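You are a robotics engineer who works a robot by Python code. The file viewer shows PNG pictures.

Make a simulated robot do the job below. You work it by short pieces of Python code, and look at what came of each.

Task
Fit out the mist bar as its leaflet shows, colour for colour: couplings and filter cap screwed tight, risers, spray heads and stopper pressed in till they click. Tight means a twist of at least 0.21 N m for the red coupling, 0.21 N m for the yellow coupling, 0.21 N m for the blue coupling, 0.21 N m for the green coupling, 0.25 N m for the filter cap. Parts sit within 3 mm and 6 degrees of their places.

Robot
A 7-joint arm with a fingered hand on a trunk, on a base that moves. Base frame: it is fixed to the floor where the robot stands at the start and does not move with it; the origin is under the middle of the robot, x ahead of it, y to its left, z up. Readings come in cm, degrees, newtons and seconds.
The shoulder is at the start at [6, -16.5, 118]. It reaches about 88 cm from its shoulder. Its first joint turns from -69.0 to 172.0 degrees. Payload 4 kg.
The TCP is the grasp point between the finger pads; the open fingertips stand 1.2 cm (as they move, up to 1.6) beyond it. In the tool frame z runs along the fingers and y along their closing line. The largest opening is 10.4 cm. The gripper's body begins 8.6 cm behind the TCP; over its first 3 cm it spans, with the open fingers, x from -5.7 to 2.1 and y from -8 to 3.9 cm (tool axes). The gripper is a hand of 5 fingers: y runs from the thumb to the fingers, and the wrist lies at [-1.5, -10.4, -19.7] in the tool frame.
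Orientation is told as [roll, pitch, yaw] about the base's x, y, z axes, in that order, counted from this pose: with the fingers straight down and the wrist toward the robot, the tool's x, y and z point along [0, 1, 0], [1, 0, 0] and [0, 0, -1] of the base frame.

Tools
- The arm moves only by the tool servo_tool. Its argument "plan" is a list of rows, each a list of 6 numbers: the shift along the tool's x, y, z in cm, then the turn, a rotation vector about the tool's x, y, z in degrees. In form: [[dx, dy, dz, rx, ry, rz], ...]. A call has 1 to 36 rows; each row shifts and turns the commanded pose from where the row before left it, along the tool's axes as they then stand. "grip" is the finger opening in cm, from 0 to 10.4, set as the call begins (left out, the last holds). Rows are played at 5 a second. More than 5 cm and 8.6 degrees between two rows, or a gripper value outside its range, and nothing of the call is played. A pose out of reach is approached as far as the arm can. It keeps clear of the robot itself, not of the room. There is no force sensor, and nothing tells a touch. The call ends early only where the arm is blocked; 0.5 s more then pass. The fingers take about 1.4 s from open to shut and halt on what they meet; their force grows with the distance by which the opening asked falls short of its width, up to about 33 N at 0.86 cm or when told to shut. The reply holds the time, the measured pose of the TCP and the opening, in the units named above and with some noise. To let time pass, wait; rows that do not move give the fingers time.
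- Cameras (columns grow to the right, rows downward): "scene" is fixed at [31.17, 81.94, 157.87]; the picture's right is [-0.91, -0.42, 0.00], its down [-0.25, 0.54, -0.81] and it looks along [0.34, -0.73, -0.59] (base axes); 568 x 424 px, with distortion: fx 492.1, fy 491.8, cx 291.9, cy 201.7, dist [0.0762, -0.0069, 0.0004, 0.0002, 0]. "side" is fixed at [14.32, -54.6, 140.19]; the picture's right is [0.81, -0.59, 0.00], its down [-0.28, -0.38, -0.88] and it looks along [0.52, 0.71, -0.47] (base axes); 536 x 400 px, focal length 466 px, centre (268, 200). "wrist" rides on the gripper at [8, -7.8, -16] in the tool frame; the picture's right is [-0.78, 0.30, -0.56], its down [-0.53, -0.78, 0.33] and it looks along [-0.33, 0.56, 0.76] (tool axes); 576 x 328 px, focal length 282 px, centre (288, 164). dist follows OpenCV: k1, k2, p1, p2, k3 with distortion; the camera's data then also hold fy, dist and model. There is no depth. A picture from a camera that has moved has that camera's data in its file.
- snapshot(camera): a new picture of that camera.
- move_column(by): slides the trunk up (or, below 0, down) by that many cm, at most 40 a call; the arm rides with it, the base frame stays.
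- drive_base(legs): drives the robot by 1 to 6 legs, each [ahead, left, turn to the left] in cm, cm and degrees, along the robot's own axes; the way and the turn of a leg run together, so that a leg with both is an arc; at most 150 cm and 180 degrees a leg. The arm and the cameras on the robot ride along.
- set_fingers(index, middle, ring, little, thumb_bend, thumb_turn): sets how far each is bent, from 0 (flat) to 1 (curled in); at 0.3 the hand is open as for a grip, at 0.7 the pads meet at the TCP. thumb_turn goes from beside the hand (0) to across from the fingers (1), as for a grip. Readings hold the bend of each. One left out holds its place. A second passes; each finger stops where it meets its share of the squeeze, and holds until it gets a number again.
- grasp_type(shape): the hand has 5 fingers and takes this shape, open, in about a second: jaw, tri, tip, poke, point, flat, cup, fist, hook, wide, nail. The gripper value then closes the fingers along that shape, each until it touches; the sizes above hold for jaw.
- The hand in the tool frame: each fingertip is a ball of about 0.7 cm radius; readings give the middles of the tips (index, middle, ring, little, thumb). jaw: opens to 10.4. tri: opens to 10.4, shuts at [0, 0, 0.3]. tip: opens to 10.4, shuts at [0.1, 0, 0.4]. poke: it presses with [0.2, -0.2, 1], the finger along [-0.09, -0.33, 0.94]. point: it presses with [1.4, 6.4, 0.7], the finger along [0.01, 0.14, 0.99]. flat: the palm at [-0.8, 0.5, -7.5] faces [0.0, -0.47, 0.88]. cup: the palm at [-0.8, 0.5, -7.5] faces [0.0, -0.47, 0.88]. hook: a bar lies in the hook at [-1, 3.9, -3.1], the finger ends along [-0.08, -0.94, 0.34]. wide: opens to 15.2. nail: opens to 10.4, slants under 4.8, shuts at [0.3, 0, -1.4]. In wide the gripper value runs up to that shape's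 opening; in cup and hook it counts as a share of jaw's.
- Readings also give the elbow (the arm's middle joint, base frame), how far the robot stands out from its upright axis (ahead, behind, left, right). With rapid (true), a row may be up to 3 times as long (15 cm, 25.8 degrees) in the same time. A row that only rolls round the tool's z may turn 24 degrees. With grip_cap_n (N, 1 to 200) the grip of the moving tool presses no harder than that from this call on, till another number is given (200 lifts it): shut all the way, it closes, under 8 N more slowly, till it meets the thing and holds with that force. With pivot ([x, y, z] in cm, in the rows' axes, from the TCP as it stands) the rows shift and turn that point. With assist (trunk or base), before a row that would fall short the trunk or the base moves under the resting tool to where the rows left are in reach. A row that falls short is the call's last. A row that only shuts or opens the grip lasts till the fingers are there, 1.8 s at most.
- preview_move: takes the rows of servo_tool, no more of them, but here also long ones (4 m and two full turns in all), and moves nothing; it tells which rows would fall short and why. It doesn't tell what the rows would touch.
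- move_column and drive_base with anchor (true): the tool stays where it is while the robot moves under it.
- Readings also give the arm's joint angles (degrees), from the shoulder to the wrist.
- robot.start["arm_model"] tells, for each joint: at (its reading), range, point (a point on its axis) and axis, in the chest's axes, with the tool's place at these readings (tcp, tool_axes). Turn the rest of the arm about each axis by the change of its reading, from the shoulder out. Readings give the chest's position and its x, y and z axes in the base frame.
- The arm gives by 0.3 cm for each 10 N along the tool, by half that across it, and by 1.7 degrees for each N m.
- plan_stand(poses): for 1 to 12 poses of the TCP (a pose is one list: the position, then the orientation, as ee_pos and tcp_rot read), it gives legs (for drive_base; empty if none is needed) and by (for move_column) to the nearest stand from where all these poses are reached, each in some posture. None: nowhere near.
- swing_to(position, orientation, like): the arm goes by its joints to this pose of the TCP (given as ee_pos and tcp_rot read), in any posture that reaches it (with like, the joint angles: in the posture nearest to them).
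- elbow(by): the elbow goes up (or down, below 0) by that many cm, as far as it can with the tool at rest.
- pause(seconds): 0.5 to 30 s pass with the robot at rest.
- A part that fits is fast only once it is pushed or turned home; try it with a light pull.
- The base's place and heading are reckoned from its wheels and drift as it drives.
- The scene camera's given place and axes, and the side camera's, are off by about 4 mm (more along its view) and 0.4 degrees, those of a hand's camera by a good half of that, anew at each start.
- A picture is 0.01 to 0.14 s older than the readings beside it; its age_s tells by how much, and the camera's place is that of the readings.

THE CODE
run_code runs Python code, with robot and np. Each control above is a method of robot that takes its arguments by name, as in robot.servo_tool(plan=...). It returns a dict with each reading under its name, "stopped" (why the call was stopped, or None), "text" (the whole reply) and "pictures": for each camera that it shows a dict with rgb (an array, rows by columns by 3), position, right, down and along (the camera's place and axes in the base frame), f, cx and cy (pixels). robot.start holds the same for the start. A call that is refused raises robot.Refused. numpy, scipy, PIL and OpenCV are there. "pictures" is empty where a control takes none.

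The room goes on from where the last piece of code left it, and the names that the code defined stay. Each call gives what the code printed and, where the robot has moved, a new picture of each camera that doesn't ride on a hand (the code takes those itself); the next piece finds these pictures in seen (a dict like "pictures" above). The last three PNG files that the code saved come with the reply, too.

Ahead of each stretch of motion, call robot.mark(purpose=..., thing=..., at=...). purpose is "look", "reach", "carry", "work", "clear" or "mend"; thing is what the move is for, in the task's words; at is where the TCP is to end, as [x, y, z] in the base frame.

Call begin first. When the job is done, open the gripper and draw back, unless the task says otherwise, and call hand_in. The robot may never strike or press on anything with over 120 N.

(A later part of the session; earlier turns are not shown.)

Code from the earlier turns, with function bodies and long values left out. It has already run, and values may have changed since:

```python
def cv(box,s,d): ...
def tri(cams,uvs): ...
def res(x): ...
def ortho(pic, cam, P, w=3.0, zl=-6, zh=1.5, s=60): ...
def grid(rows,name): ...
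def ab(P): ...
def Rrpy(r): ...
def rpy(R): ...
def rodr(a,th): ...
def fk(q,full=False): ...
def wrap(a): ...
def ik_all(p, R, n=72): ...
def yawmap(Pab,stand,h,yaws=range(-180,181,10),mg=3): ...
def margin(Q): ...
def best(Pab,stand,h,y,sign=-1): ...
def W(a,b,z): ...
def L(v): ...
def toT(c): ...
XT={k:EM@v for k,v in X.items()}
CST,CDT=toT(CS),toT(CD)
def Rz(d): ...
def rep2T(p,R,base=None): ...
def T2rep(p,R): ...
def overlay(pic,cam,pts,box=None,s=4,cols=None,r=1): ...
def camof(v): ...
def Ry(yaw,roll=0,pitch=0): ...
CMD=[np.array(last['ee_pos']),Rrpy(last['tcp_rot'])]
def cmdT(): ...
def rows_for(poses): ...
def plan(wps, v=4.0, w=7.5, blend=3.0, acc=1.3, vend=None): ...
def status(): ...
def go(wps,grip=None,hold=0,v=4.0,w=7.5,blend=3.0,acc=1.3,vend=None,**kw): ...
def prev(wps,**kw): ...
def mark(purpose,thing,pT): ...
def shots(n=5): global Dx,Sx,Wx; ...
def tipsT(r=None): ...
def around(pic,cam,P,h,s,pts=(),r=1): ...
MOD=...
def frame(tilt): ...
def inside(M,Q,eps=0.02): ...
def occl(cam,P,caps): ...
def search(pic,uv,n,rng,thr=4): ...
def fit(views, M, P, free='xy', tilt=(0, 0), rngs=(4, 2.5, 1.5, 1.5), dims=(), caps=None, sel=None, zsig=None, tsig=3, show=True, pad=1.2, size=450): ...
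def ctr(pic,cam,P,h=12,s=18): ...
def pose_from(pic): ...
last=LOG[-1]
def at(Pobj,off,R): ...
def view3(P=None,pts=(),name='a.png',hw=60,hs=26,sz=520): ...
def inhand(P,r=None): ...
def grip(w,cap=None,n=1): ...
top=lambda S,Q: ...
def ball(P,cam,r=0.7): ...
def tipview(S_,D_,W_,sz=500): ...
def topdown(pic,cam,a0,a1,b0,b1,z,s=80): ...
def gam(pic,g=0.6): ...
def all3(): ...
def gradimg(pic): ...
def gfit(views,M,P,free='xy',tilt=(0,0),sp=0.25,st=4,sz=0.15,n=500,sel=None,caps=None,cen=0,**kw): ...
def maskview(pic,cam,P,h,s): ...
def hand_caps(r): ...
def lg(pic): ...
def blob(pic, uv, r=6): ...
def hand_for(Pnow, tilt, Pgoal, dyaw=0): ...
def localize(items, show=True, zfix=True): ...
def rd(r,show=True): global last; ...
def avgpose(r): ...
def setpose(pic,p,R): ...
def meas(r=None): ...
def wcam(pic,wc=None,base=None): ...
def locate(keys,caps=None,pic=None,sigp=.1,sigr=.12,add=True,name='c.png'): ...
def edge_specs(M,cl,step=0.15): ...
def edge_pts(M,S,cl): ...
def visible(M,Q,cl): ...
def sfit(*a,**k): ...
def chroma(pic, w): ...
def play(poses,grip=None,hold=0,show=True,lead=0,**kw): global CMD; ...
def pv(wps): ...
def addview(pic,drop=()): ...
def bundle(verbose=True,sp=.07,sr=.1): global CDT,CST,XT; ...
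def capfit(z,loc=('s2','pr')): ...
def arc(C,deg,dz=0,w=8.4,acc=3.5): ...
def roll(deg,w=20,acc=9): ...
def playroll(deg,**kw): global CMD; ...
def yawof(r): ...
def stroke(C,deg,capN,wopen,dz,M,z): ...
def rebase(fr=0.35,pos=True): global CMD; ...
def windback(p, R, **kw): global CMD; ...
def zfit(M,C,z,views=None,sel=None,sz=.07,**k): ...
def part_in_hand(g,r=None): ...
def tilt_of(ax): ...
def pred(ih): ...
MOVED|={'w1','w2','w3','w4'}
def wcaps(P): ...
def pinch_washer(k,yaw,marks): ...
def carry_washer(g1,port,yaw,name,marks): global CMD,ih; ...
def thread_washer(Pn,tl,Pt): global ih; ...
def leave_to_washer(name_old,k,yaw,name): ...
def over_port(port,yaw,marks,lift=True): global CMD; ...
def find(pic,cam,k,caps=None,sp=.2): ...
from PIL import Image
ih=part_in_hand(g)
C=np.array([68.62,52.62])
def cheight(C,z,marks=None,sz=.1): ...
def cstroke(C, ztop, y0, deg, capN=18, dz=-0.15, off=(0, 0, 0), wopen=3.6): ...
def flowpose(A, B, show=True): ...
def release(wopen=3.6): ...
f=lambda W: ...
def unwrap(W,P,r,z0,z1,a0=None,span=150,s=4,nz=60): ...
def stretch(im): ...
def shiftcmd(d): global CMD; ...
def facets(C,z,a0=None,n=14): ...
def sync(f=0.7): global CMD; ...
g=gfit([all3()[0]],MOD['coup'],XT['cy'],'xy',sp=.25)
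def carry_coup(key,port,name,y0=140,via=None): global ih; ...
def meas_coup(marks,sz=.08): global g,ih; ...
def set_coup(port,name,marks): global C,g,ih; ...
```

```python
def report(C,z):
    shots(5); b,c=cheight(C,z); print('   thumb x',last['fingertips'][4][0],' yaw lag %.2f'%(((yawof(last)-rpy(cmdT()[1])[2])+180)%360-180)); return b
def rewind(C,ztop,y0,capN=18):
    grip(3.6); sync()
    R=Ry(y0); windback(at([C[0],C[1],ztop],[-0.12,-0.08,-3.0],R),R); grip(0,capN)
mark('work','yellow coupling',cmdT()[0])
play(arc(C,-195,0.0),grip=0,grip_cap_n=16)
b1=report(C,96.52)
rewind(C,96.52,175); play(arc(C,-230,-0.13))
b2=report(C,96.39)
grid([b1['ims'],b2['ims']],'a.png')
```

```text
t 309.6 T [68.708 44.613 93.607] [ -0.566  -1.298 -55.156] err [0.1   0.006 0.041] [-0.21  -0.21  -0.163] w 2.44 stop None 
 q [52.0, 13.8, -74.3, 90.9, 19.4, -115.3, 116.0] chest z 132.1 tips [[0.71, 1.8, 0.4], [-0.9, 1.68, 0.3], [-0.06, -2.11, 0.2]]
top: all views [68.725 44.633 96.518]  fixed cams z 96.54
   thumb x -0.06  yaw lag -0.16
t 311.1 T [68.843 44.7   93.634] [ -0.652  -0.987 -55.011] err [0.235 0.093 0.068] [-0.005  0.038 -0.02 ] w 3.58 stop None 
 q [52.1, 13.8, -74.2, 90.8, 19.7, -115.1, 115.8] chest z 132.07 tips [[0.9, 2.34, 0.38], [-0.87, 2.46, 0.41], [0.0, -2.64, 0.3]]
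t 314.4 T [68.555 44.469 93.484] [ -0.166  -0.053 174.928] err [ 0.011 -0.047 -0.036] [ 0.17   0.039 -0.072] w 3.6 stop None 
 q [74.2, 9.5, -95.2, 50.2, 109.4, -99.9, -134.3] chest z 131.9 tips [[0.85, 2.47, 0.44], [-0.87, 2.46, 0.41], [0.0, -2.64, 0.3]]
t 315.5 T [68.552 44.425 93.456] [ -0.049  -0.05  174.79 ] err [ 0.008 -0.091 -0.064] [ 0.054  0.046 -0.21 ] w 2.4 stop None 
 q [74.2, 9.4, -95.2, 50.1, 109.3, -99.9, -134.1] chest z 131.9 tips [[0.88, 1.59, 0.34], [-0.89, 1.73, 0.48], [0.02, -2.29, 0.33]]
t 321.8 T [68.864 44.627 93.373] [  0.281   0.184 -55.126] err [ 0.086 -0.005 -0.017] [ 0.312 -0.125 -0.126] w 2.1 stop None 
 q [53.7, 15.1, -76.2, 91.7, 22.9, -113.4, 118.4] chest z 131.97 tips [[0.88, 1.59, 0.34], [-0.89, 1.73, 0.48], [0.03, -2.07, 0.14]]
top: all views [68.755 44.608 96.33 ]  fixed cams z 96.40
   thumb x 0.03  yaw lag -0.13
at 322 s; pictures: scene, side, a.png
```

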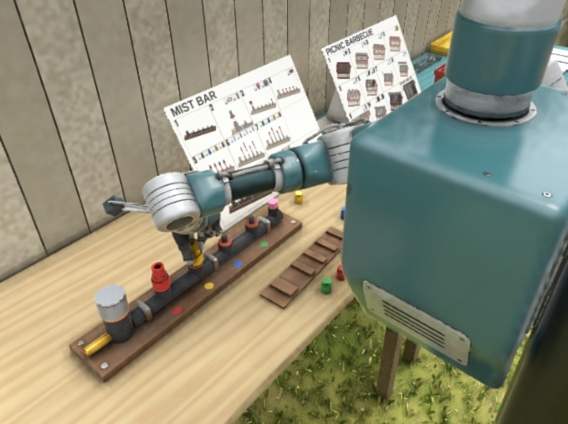

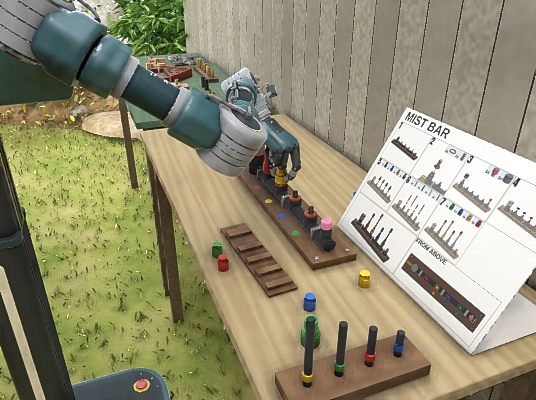

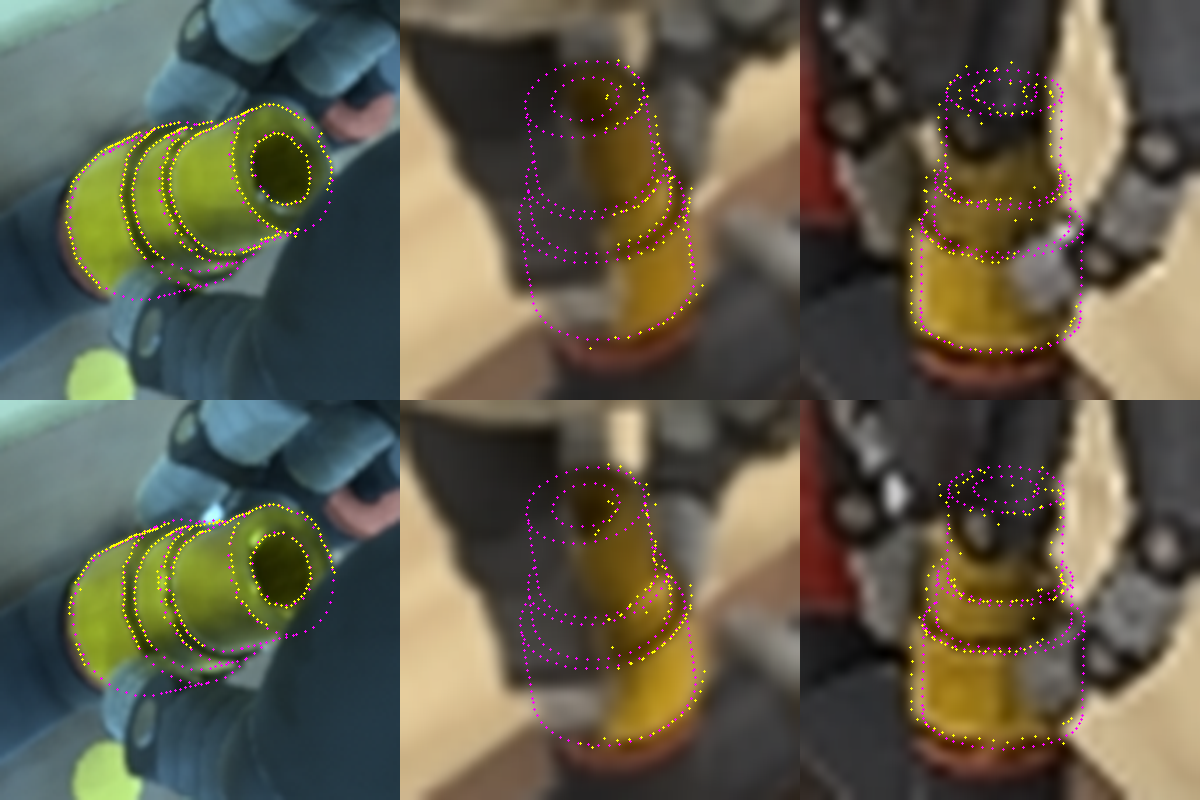

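```python
rewind(C,96.38,185); play(arc(C,-238,-0.13))
b1=report(C,96.25)
if last['fingertips'][4][0]>-0.3:
    rewind(C,96.24,185); play(arc(C,-238,-0.13))
    b2=report(C,96.11)
grid([b1['ims'],b2['ims']],'a.png')
```

```text
t 323.3 T [68.735 44.863 93.422] [  0.197   0.275 -55.06 ] err [-0.043  0.231  0.032] [ 0.338 -0.004 -0.061] w 3.71 stop None 
 q [53.7, 14.9, -76.1, 91.5, 23.0, -113.4, 118.3] chest z 131.99 tips [[0.86, 2.51, 0.42], [-0.67, 2.54, 0.37], [-0.09, -2.58, 0.24]]
t 326.7 T [68.568 44.413 93.486] [  -0.071   -0.045 -175.255] err [ 0.003 -0.089  0.106] [ 0.066  0.051 -0.255] w 3.71 stop None 
 q [75.5, 7.1, -98.7, 48.7, 108.3, -102.2, -142.6] chest z 131.9 tips [[0.86, 2.51, 0.42], [-1.0, 2.46, 0.36], [-0.09, -2.58, 0.24]]
t 327.9 T [68.673 44.233 93.444] [   0.139   -0.067 -175.482] err [ 0.108 -0.269  0.064] [-0.145  0.055 -0.482] w 2.46 stop None 
 q [75.5, 7.0, -98.8, 48.6, 108.2, -102.2, -142.4] chest z 131.91 tips [[0.87, 1.57, 0.37], [-0.88, 1.77, 0.42], [0.04, -2.1, 0.27]]
t 334.5 T [69.033 44.745 93.429] [  0.631   0.021 -53.072] err [0.255 0.108 0.179] [ 0.396 -0.492 -0.072] w 2.06 stop None 
 q [56.0, 16.2, -79.4, 92.4, 25.3, -111.1, 119.4] chest z 131.99 tips [[0.98, 1.35, 0.45], [-0.88, 1.77, 0.42], [0.12, -2.08, 0.19]]
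top: all views [68.718 44.592 96.309]  fixed cams z 96.31
   thumb x 0.12  yaw lag -0.07
t 335.9 T [68.848 44.516 93.425] [ -0.087   0.168 -52.939] err [ 0.069 -0.121  0.175] [0.082 0.171 0.062] w 3.55 stop None 
 q [56.0, 16.1, -79.4, 92.2, 25.7, -111.5, 119.0] chest z 132.09 tips [[0.9, 2.48, 0.4], [-0.9, 2.53, 0.43], [-0.02, -2.53, 0.34]]
t 339.3 T [68.55  44.497 93.329] [  -0.187   -0.058 -175.018] err [-0.015 -0.005  0.089] [ 0.181  0.074 -0.019] w 3.55 stop None 
 q [74.7, 6.8, -97.9, 48.2, 107.2, -102.4, -142.9] chest z 132.26 tips [[0.9, 2.48, 0.4], [-0.9, 2.53, 0.43], [-0.02, -2.53, 0.34]]
t 340.4 T [68.544 44.451 93.246] [   0.043    0.045 -175.275] err [-0.021 -0.051  0.006] [-0.039 -0.048 -0.275] w 2.38 stop None 
 q [74.6, 6.7, -97.9, 48.0, 107.1, -102.3, -142.8] chest z 132.27 tips [[0.9, 1.63, 0.45], [-0.88, 1.65, 0.38], [0.03, -2.16, 0.28]]
t 347.1 T [68.798 44.678 93.255] [  0.176  -0.096 -53.454] err [0.02  0.041 0.145] [ 0.029 -0.199 -0.454] w 2.01 stop None 
 q [55.6, 15.8, -79.2, 92.1, 25.0, -111.8, 119.3] chest z 132.09 tips [[0.9, 1.63, 0.45], [-0.97, 1.72, 0.36], [0.06, -2.13, 0.23]]
top: all views [68.725 44.597 96.112]  fixed cams z 96.12
   thumb x 0.06  yaw lag -0.45
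at 347 s; pictures: scene, side, a.png
```

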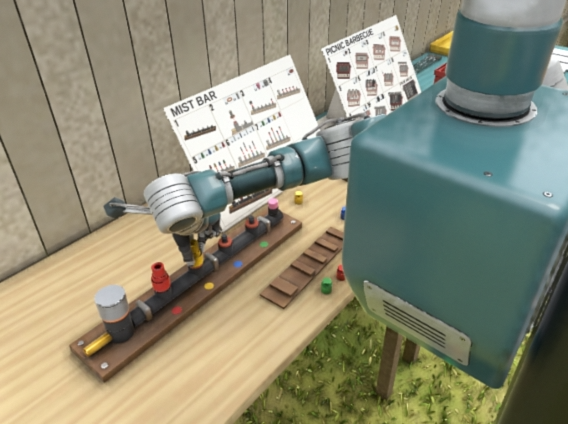

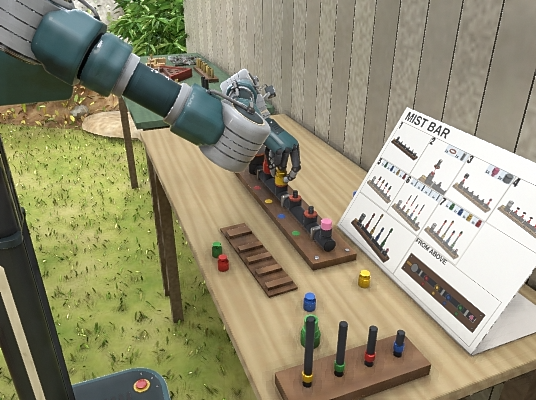

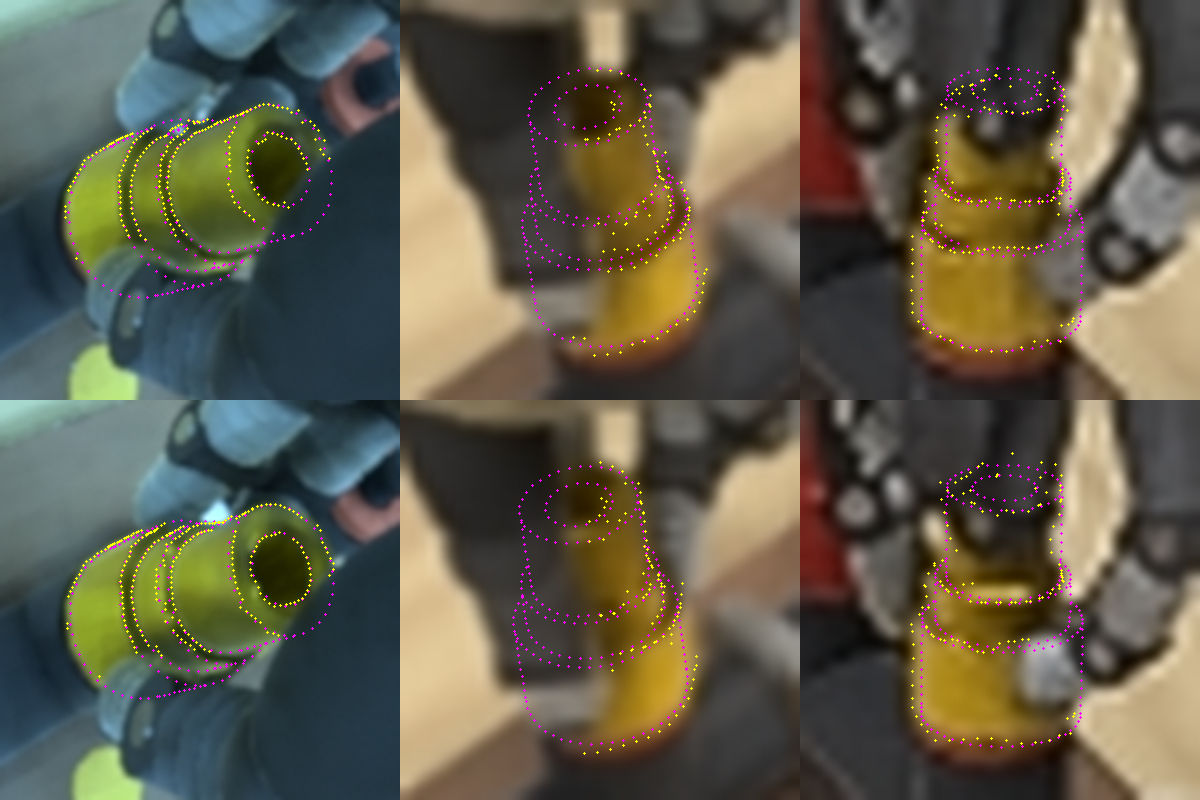

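```python
rewind(C,96.1,180,24); play(arc(C,-200,-0.08))
b1=report(C,96.03)
grid([b1['ims']],'a.png')
```

```text
t 348.6 T [68.72  44.764 93.26 ] [ -0.173   0.084 -53.094] err [-0.058  0.127  0.15 ] [-0.037  0.189 -0.094] w 3.86 stop None 
 q [55.6, 15.6, -79.1, 91.9, 25.2, -111.9, 118.9] chest z 131.98 tips [[0.94, 2.56, 0.42], [-0.91, 2.51, 0.37], [0.0, -2.72, 0.25]]
t 352.0 T [68.575 44.374 93.225] [ -0.279  -0.071 179.92 ] err [ 0.021 -0.135  0.125] [ 0.279  0.071 -0.08 ] w 3.85 stop None 
 q [75.7, 7.9, -99.5, 48.8, 111.1, -100.0, -139.3] chest z 131.9 tips [[0.94, 2.56, 0.42], [-0.91, 2.51, 0.37], [0.0, -2.72, 0.25]]
t 353.1 T [68.492 44.436 93.289] [ -0.116   0.028 179.751] err [-0.062 -0.072  0.189] [ 0.116 -0.028 -0.249] w 2.66 stop None 
 q [75.7, 7.8, -99.6, 48.8, 111.0, -100.0, -139.0] chest z 131.9 tips [[0.86, 1.75, 0.4], [-0.86, 1.84, 0.41], [-0.02, -2.53, 0.25]]
t 358.7 T [68.805 44.668 93.184] [  0.165  -0.18  -20.352] err [ 0.055 -0.047  0.164] [ 0.093 -0.226 -0.352] w 1.82 stop None 
 q [61.9, 26.4, -89.4, 103.3, 25.7, -90.3, 100.0] chest z 131.81 tips [[0.9, 1.55, 0.44], [-0.55, 1.67, 0.44], [0.28, -2.16, 0.38]]
top: all views [68.664 44.64  96.039]  fixed cams z 96.06
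   thumb x 0.28  yaw lag -0.35
at 359 s; pictures: scene, side, a.png
```

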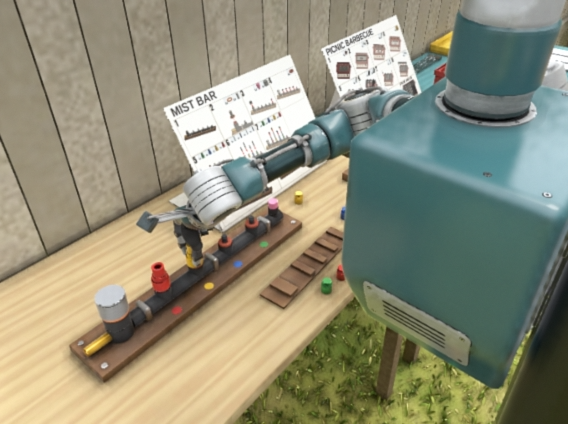

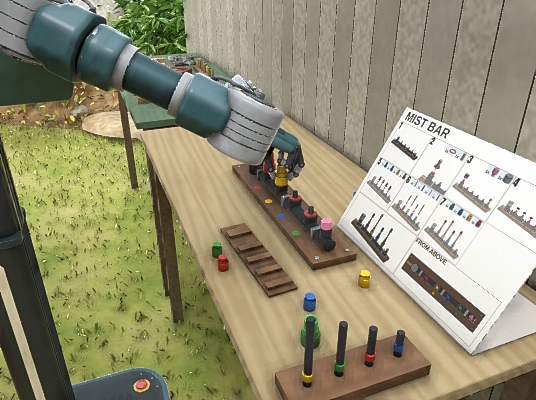

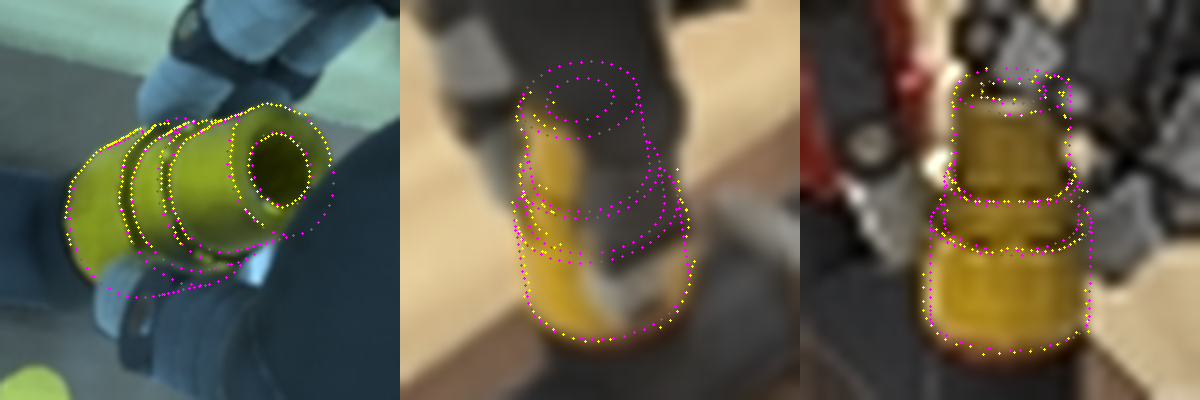

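```python
play(arc(C,-33,0,w=6,acc=2.5))
b1=report(C,96.02)
grid([b1['ims']],'a.png')
```

```text
t 360.8 T [68.638 44.522 93.214] [ -0.073  -0.31  -52.879] err [-0.14  -0.116  0.194] [-0.291 -0.129  0.121] w 1.88 stop None 
 q [57.9, 16.3, -82.4, 92.1, 27.9, -110.5, 121.2] chest z 131.98 tips [[1.07, 1.62, 0.42], [-1.13, 1.49, 0.32], [0.21, -2.01, 0.24]]
top: all views [68.73  44.51  96.001]  fixed cams z 96.00
   thumb x 0.21  yaw lag 0.12
at 361 s; pictures: scene, side, a.png
```

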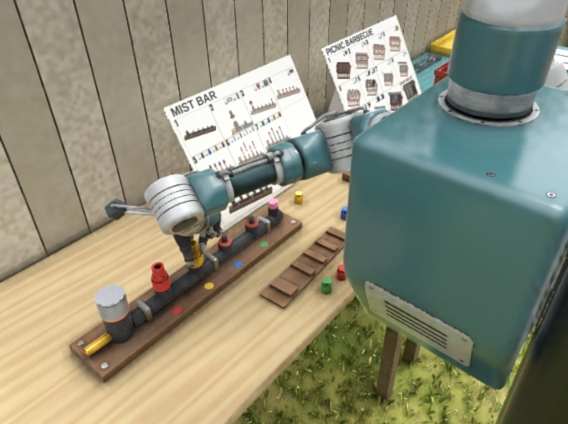

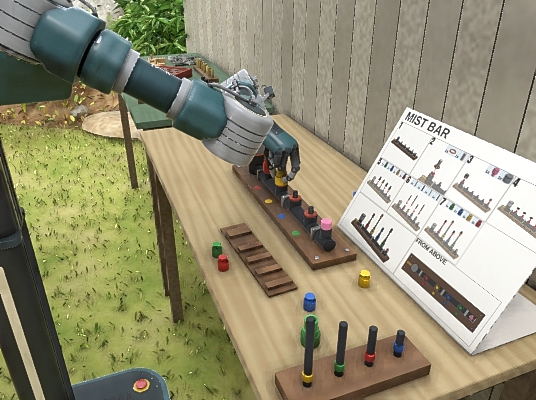

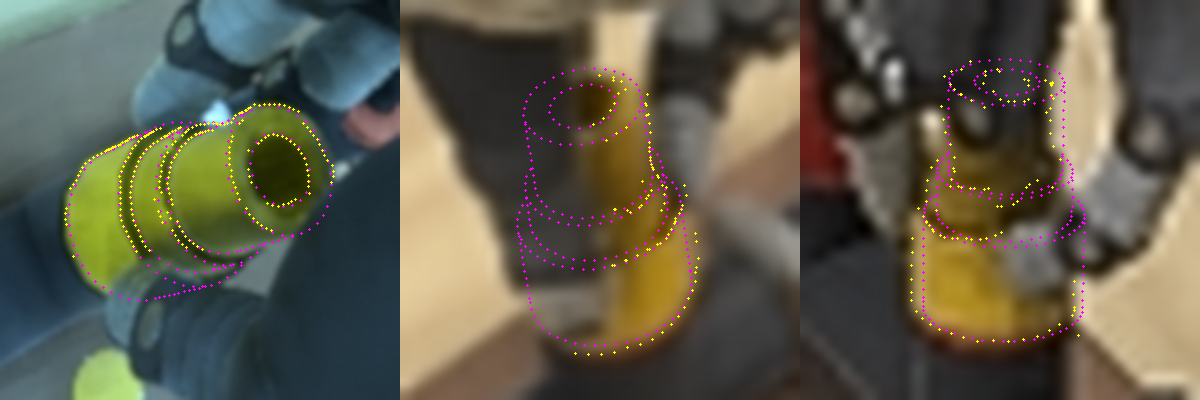

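```python
def rewind2(C,ztop,y0,capN):
    tq=release(); sync()
    R=Ry(y0); go([(at([C[0],C[1],ztop],[-0.12,-0.08,-3.0],R),R)],w=8.2,acc=2.5); grip(0,capN)
rewind2(C,96.02,0,26)
play(arc(C,-35,0,w=5,acc=2))
print('thumb',last['fingertips'][4][0])
```

```text
t 362.3 T [68.768 44.669 93.183] [ -0.036  -0.065 -52.996] err [-0.01   0.032  0.163] [-0.074 -0.011  0.004] w 3.54 stop None 
 q [57.8, 16.2, -82.2, 92.0, 28.0, -110.6, 121.2] chest z 131.95 tips [[0.89, 2.54, 0.43], [-0.9, 2.55, 0.41], [0.0, -2.56, 0.28]]
flow: shift [ 0.062  0.204 -0.   ] turn [ 0.129  0.049 -0.06 ] n 336 mad 0.23
==> spring back readings 0.12 deg, pictures 0.06 deg -> 0.04 N m
t 364.5 T [68.718 44.795 93.15 ] [-0.095 -0.554 -0.199] err [0.003 0.047 0.13 ] [-0.096 -0.553 -0.2  ] w 3.54 stop None 
 q [63.9, 32.0, -92.4, 106.4, 25.9, -75.1, 85.0] chest z 132.0 tips [[0.89, 2.54, 0.43], [-0.9, 2.55, 0.41], [0.0, -2.56, 0.28]]
t 365.8 T [68.677 44.911 93.072] [-0.111 -0.513 -0.265] err [-0.037  0.162  0.052] [-0.113 -0.513 -0.265] w 2.08 stop None 
 q [63.9, 32.0, -92.5, 106.5, 25.8, -75.2, 85.1] chest z 132.0 tips [[0.83, 1.7, 0.3], [-0.95, 1.89, 0.36], [0.1, -1.87, 0.31]]
t 367.9 T [68.813 44.969 93.026] [  0.042  -0.104 -34.141] err [0.044 0.288 0.006] [-0.025 -0.109  0.859] w 1.85 stop None 
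 q [59.8, 21.6, -86.4, 98.9, 26.1, -99.8, 109.2] chest z 131.85 tips [[1.14, 1.4, 0.49], [-0.63, 2.14, 0.4], [-0.61, -1.93, 0.17]]
thumb -0.61
at 368 s; pictures: scene, side
```

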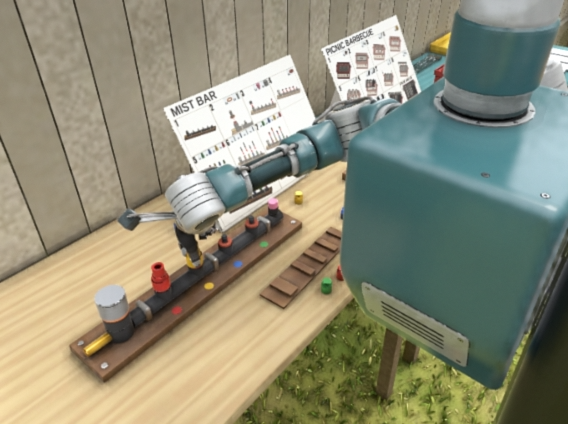

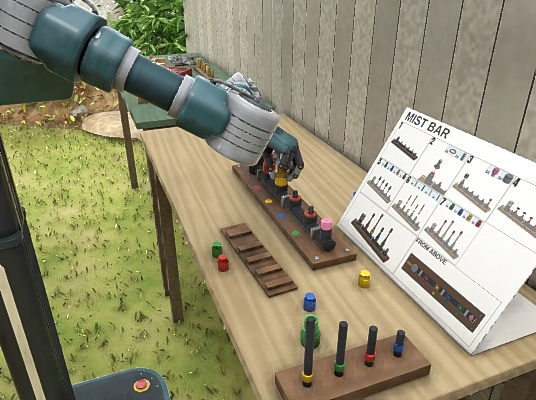

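```python
tq=release(4.0); sync()
XT['Cy']=np.array([68.63,44.63,96.01])
shots(6)
Image.fromarray(np.uint8(Wx['rgb'])).resize((1152,656),Image.LANCZOS).save('w.png')
locate(['cb','dr'],name='c.png')
```

```text
t 369.4 T [68.64 44.72 93.04] [ -0.213   0.126 -35.274] err [-0.129  0.039  0.02 ] [-0.102  0.225 -0.274] w 4.24 stop None 
 q [59.6, 21.5, -86.2, 98.6, 26.4, -100.6, 109.6] chest z 132.03 tips [[0.9, 2.84, 0.22], [-0.89, 2.78, 0.37], [-0.09, -2.87, 0.24]]
flow: shift [-0.181 -0.421 -0.07 ] turn [-0.175  0.316 -1.361] n 284 mad 0.14
==> spring back readings 1.13 deg, pictures 1.36 deg -> 0.80 N m
located [68.526 44.642 93.088] [ -0.223   0.117 -35.267] shift [-0.114 -0.078  0.048 -0.013 -0.001  0.007] res {'cb': 0.05, 'dr': 0.09}
  minus cmd [-0.243 -0.04   0.068] [-0.115  0.224 -0.266]
at 369 s; pictures: scene, side, w.png, c.png
```

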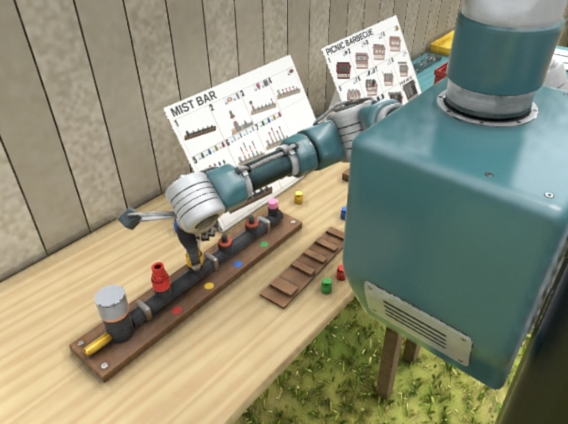

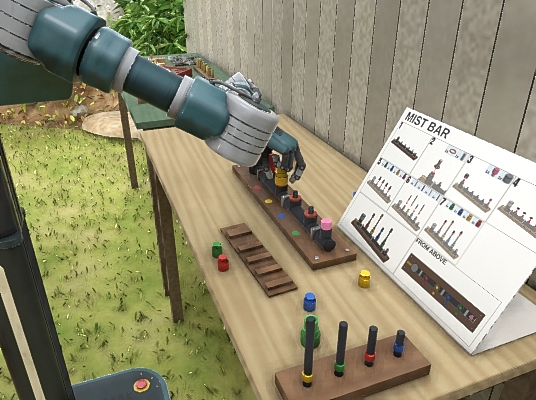

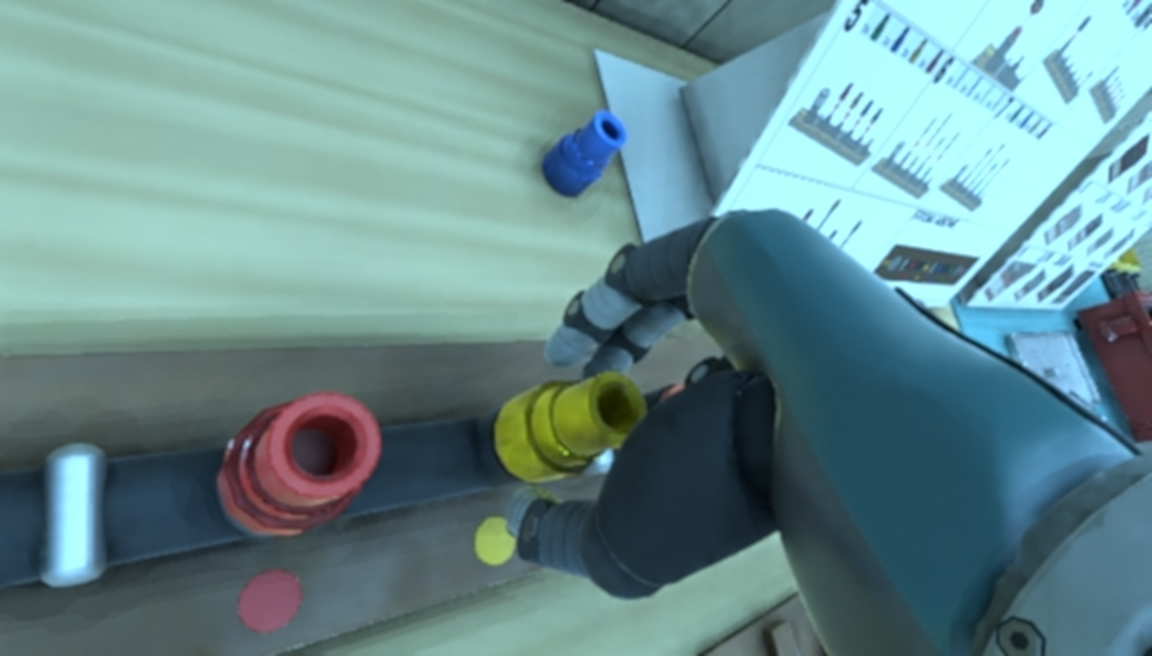

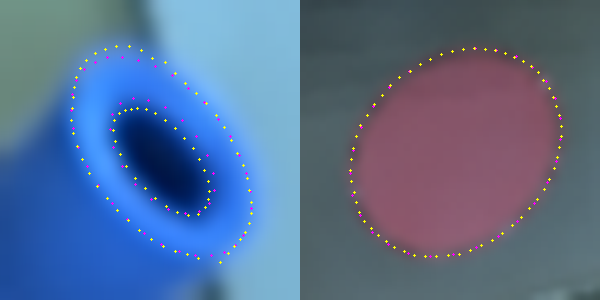

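```python
th=-18
Rb=Ry(0,th)
Pb=XT['cb'].copy(); print(Pb)
pg_=at(Pb-[0,0,3.4],[-0.1,-0.1,0.35],Rb); p0,R0=cmdT(); print(pg_)
W1=[(p0+[0,0,6.6],R0),(pg_+[-0.3,2.2,10],Rb),(pg_,Rb)]
# clearance of the hand's outer box edges to the leaflet
HB=np.array([[x,y,z] for x in (-5.8,2.4) for (y,z) in [(4.5,-3),(4.8,-5),(3.9,-8.6),(3.9,-11.6),(0,-13),(-1.5,-5.3),(-3,-8.6),(-6,-9.5),(-8,-11.6),(-4,-16),(-6,-19),(-2,-6.5),(1,-4)]]+[[8+dx,-7.8+dy,-16+dz] for dx in(-2.5,2.5) for dy in(-2.5,2.5) for dz in (-2.5,2.5)]+[[-1.5+5*np.cos(t),-10.4+5*np.sin(t),z] for t in np.arange(0,6.28,.5) for z in (-16,-24)])
def leafd(X):
    o=np.array([76.4,0,85.5]); u=np.array([14.7,0,26.3]); Lh=np.linalg.norm(u); u/=Lh
    s=np.clip((X-o)@u,0,Lh); q=o+s[:,None]*u; q[:,1]=np.clip(X[:,1],-11.9,30.3); return np.linalg.norm(X-q,axis=1)
def clear(ps): return [round(float(leafd(p+HB@R.T).min()),1) for p,R in ps]
print(clear(plan(W1,blend=5)))
Cb=XT['pb'][:2]
ph=at([Cb[0],Cb[1],98.25-3.4],[-0.1,-0.1,0.35],Ry(130,th))
W2=[(pg_+[-0.5,2.2,10],Rb),(np.array([72.5,38,98.3]),Ry(55,th)),(ph+[0.3,0.2,2.4],Ry(126,th)),(ph,Ry(130,th))]
pv(W1+W2+[(ph-[0,0,1.7],Ry(y,th)) for y in (130,60,0,-20,-40,-55)])
sv=list(CMD); CMD=list(T2rep(pg_,Rb)); print(clear(plan(W2,blend=5))); CMD=sv
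pts=np.array([[76.4+14.7*f,30.3,85.5+26.3*f] for f in np.linspace(0,1,30)])
Image.fromarray(overlay(Sx,CST,[CST.proj(pts)],(130,80,290,260),5,r=1)).save('a.png') if isinstance(overlay(Sx,CST,[CST.proj(pts)],(130,80,290,260),5,r=1),np.ndarray) else grid([[overlay(Sx,CST,[CST.proj(pts)],(130,80,290,260),5,r=1),overlay(Wx,wcam(Wx),[wcam(Wx).proj(pts)],(270,0,450,180),5,r=1)]],'a.png')
```

```text
[84.606 35.411 89.995]
[84.706 35.614 86.897]
[13.9, 14.8, 15.5, 13.6, 10.4, 7.4, 4.8, 3.4, 3.3, 2.9, 2.1, 2.1, 2.0]
20 every row is in reach

[2.1, 2.1, 2.8, 3.0, 3.8, 4.4, 5.1, 6.1, 7.3, 8.7, 10.0, 10.8, 11.3, 11.8, 12.1, 12.3, 12.6, 13.0, 13.4, 13.3, 13.3, 12.7, 12.1]
at 369 s; pictures: scene, side, a.png
```

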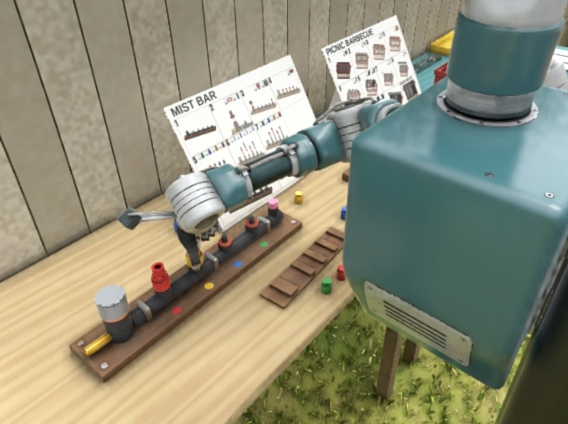

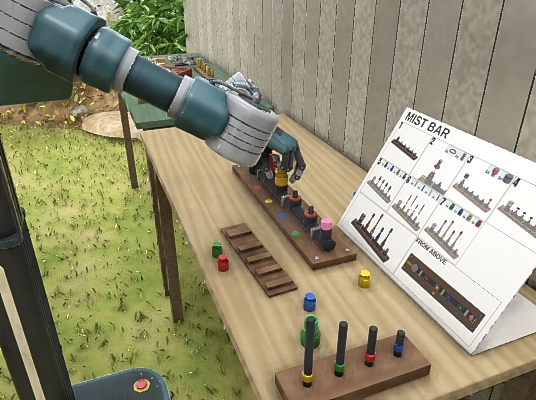

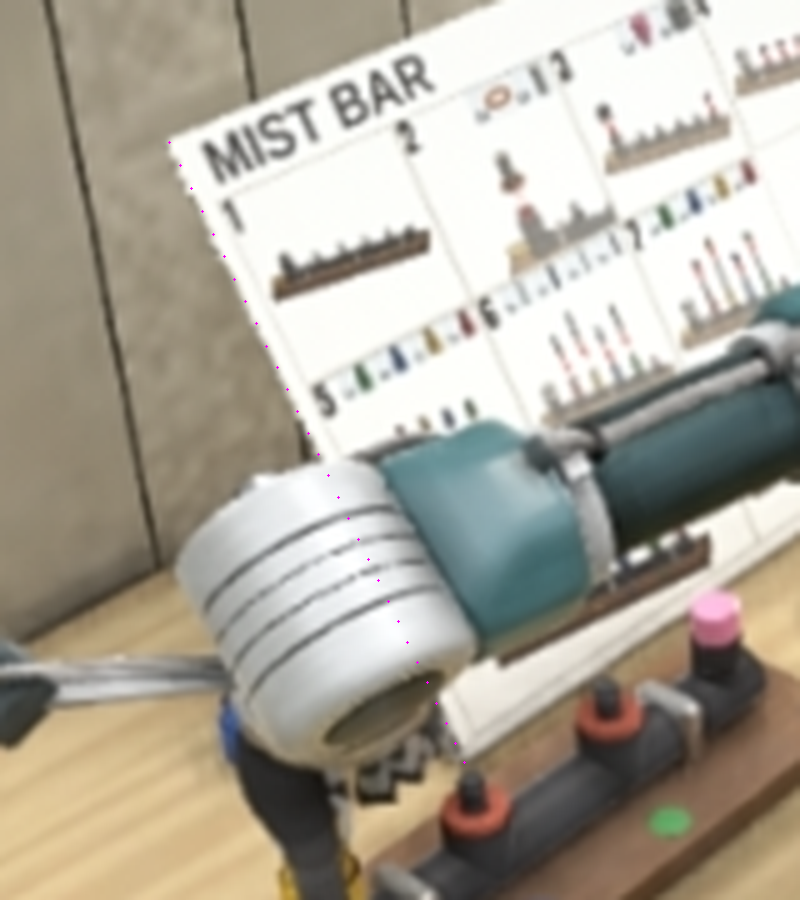

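```python
pg_=pg_+[0,0,0.08]
W1=[(p0+[0,0,6.6],R0),(pg_+[-0.3,2.0,10],Rb),(pg_+[0,0,3.0],Rb),(pg_,Rb)]
mark('reach','blue coupling',pg_)
go(W1,grip=4.2,blend=5,vend=0.6,v=3.5)
shots(6)
g=gfit([all3()[0]],MOD['coup'],XT['cb'],'xy',sp=.25); print('contact level in hand',inhand(g['P']-[0,0,3.4]))
Image.fromarray(np.uint8(Wx['rgb'])).resize((1152,656),Image.LANCZOS).save('w.png')
grid([g['ims']],'a.png'); view3(name='b.png',hs=40)
```

```text
t 372.6 T [84.899 35.617 87.121] [-18.042  -0.181  -0.004] err [0.193 0.003 0.144] [-0.042 -0.181 -0.004] w 4.28 stop None 
 q [65.5, 19.0, -93.2, 61.4, 29.7, -60.4, 59.5] chest z 131.98 tips [[0.87, 2.74, 0.39], [-0.86, 2.87, 0.35], [-0.04, -2.88, 0.31]]
fit [84.744 35.627 89.995] tilt [0. 0.] dims [] n [360] mad 0.29
contact level in hand [ 0.172 -0.157  0.497]
at 373 s; pictures: scene, side, w.png, a.png, b.png
```

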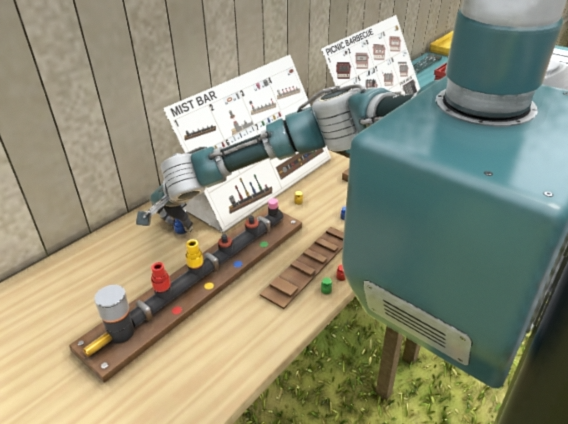

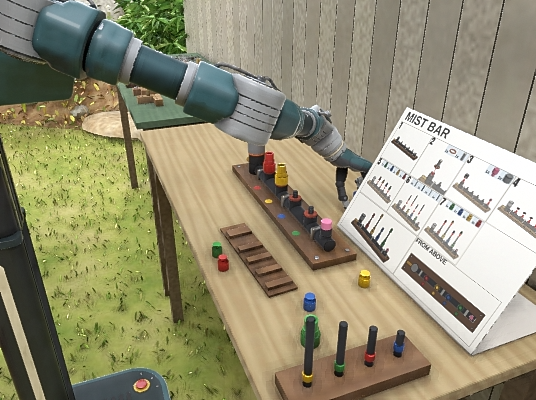

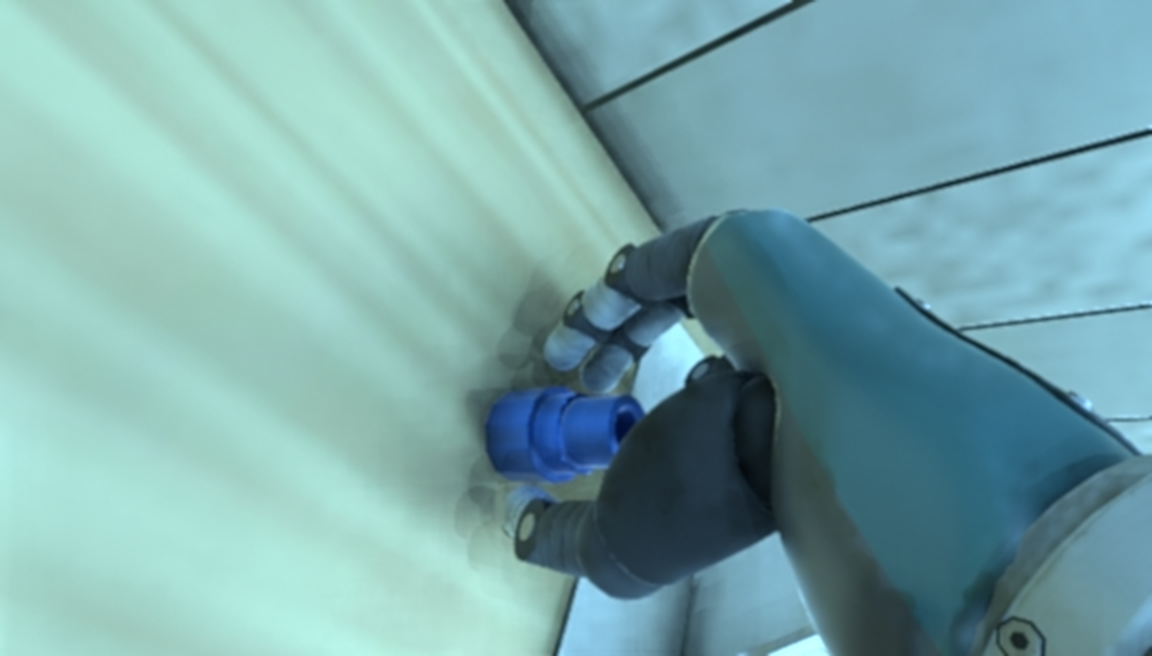

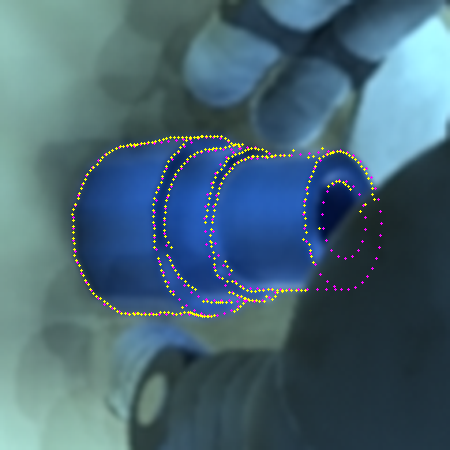

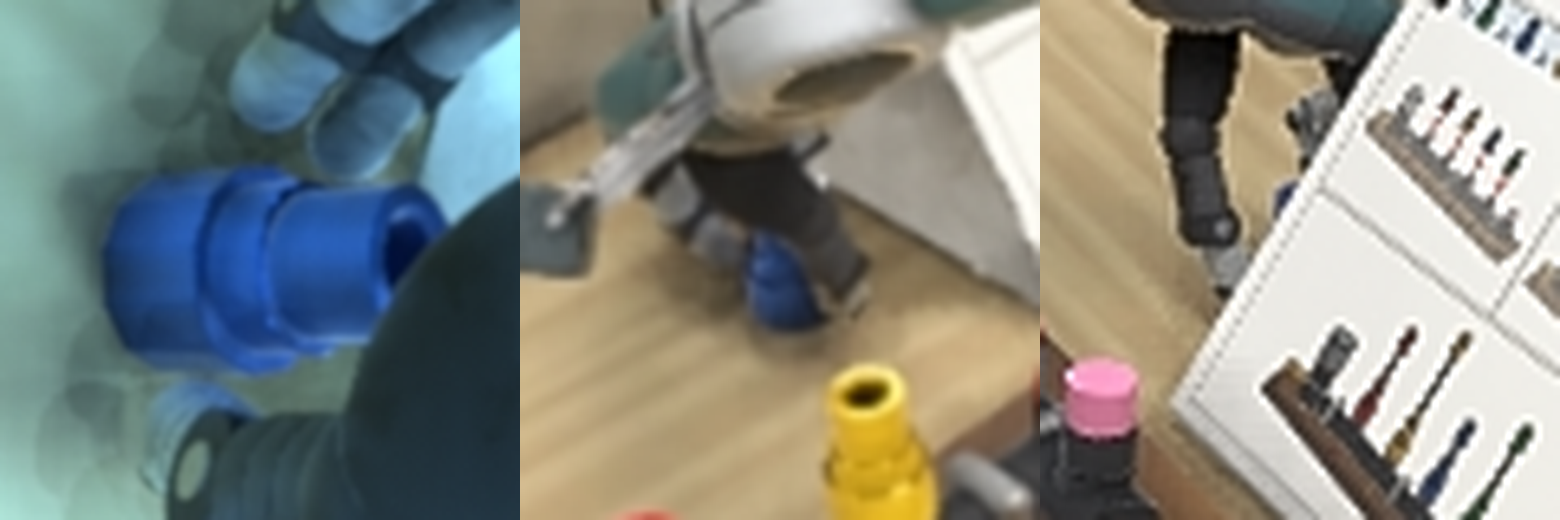

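```python
p,R=cmdT(); pn=p+R@np.array([0.24,-0.04,0.13])
go([(pn,R)],v=0.3,acc=0.3)
grip(0,10)
shots(6)
g=gfit(all3()[:1],MOD['coup'],g['P'],'xyt',st=2,cen=-3.3); ih=part_in_hand(g); print(ih,inhand(g['P']+frame(g['tilt'])@[0,0,-3.4]))
grid([g['ims']],'a.png')
```

```text
t 373.3 T [84.741 35.771 86.872] [-18.094  -0.18    0.056] err [ 0.075 -0.032  0.093] [-0.094 -0.18   0.055] w 4.28 stop None 
 q [65.2, 18.8, -93.2, 61.3, 29.4, -60.4, 59.7] chest z 131.98 tips [[0.87, 2.74, 0.39], [-0.86, 2.87, 0.35], [-0.04, -2.88, 0.31]]
t 374.6 T [84.751 35.753 86.892] [-18.09   -0.182   0.052] err [ 0.085 -0.049  0.112] [-0.09  -0.182  0.052] w 2.8 stop None 
 q [65.2, 18.8, -93.2, 61.3, 29.4, -60.4, 59.7] chest z 131.98 tips [[0.84, 1.59, 0.36], [-0.9, 1.89, 0.3], [0.04, -2.6, 0.27]]
fit [84.417 35.592 89.994] tilt [-0.723 -1.114] dims [] n [257] mad 0.25
(array([-1.116, -0.324, -2.9  ]), array([-0.298, -0.016, -0.954])) [-0.102 -0.269  0.344]
at 375 s; pictures: scene, side, a.png
```

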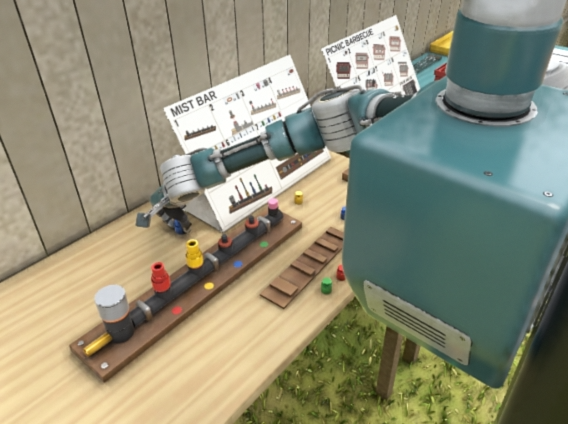

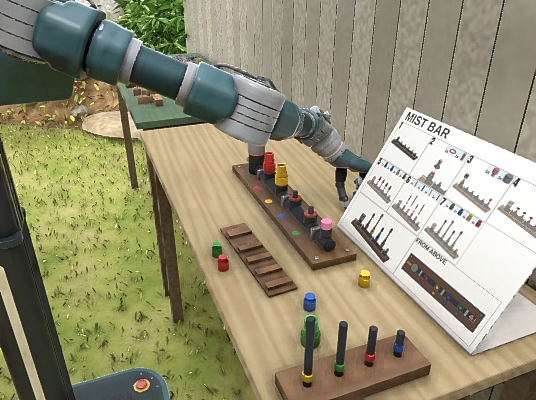

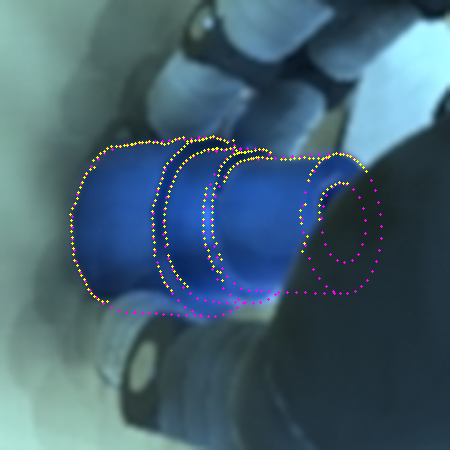

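```python
MOVED.add('cb')
p0,R0=cmdT(); y0=140
ph=at([Cb[0],Cb[1],98.35-3.4],[-0.1,-0.15,0.35],Ry(y0,th))
W2=[(p0+[-0.5,2.0,10],Rb),(np.array([72.5,38,98.3]),Ry(55,th)),(ph+[0.3,0.2,2.4],Ry(y0-4,th)),(ph,Ry(y0,th))]
print(clear(plan(W2,blend=5,w=8)))
mark('carry','blue coupling',ph-[0,0,1.7])
go(W2,blend=5,vend=0.8,w=8.0)
shots(6)
Image.fromarray(np.uint8(Wx['rgb'])).resize((1152,656),Image.LANCZOS).save('w.png')
meas_coup(['dg','db','pg'],sz=.12)
```

```text
[2.2, 2.3, 2.8, 3.1, 3.9, 4.5, 5.3, 6.5, 7.9, 9.4, 10.5, 11.1, 11.6, 12.0, 12.2, 12.5, 12.9, 13.2, 13.1, 13.1, 12.3, 11.2, 10.6]
t 379.8 T [68.425 36.582 95.217] [-18.121  -0.071 140.124] err [ 0.024  0.013 -0.035] [ 0.139 -0.023  0.124] w 2.36 stop None 
 q [73.6, 40.6, -93.9, 77.5, 123.3, -70.3, -121.6] chest z 132.06 tips [[0.84, 1.59, 0.36], [-0.93, 1.81, 0.39], [-0.04, -2.24, 0.27]]
located [68.422 36.63  95.3  ] [-18.106  -0.161 140.113] shift [-0.003  0.048  0.082  0.046  0.079 -0.01 ] res {'dg': 0.63, 'db': 0.13, 'pg': 1.9}
  minus cmd [0.021 0.061 0.048] [0.185 0.056 0.113]
fit [68.693 36.882 98.212] tilt [-1.603 -0.843] dims [] n [247, 132] mad 0.29
fit [68.687 36.905 98.211] tilt [-2.175 -0.973] dims [] n [241] mad 0.27
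bottom [68.763 36.75  93.464] [68.767 36.724 93.465]
(array([-1.254, -0.038, -2.654]), array([-0.322,  0.032, -0.946]))
at 380 s; pictures: scene, side, w.png, a.png
```

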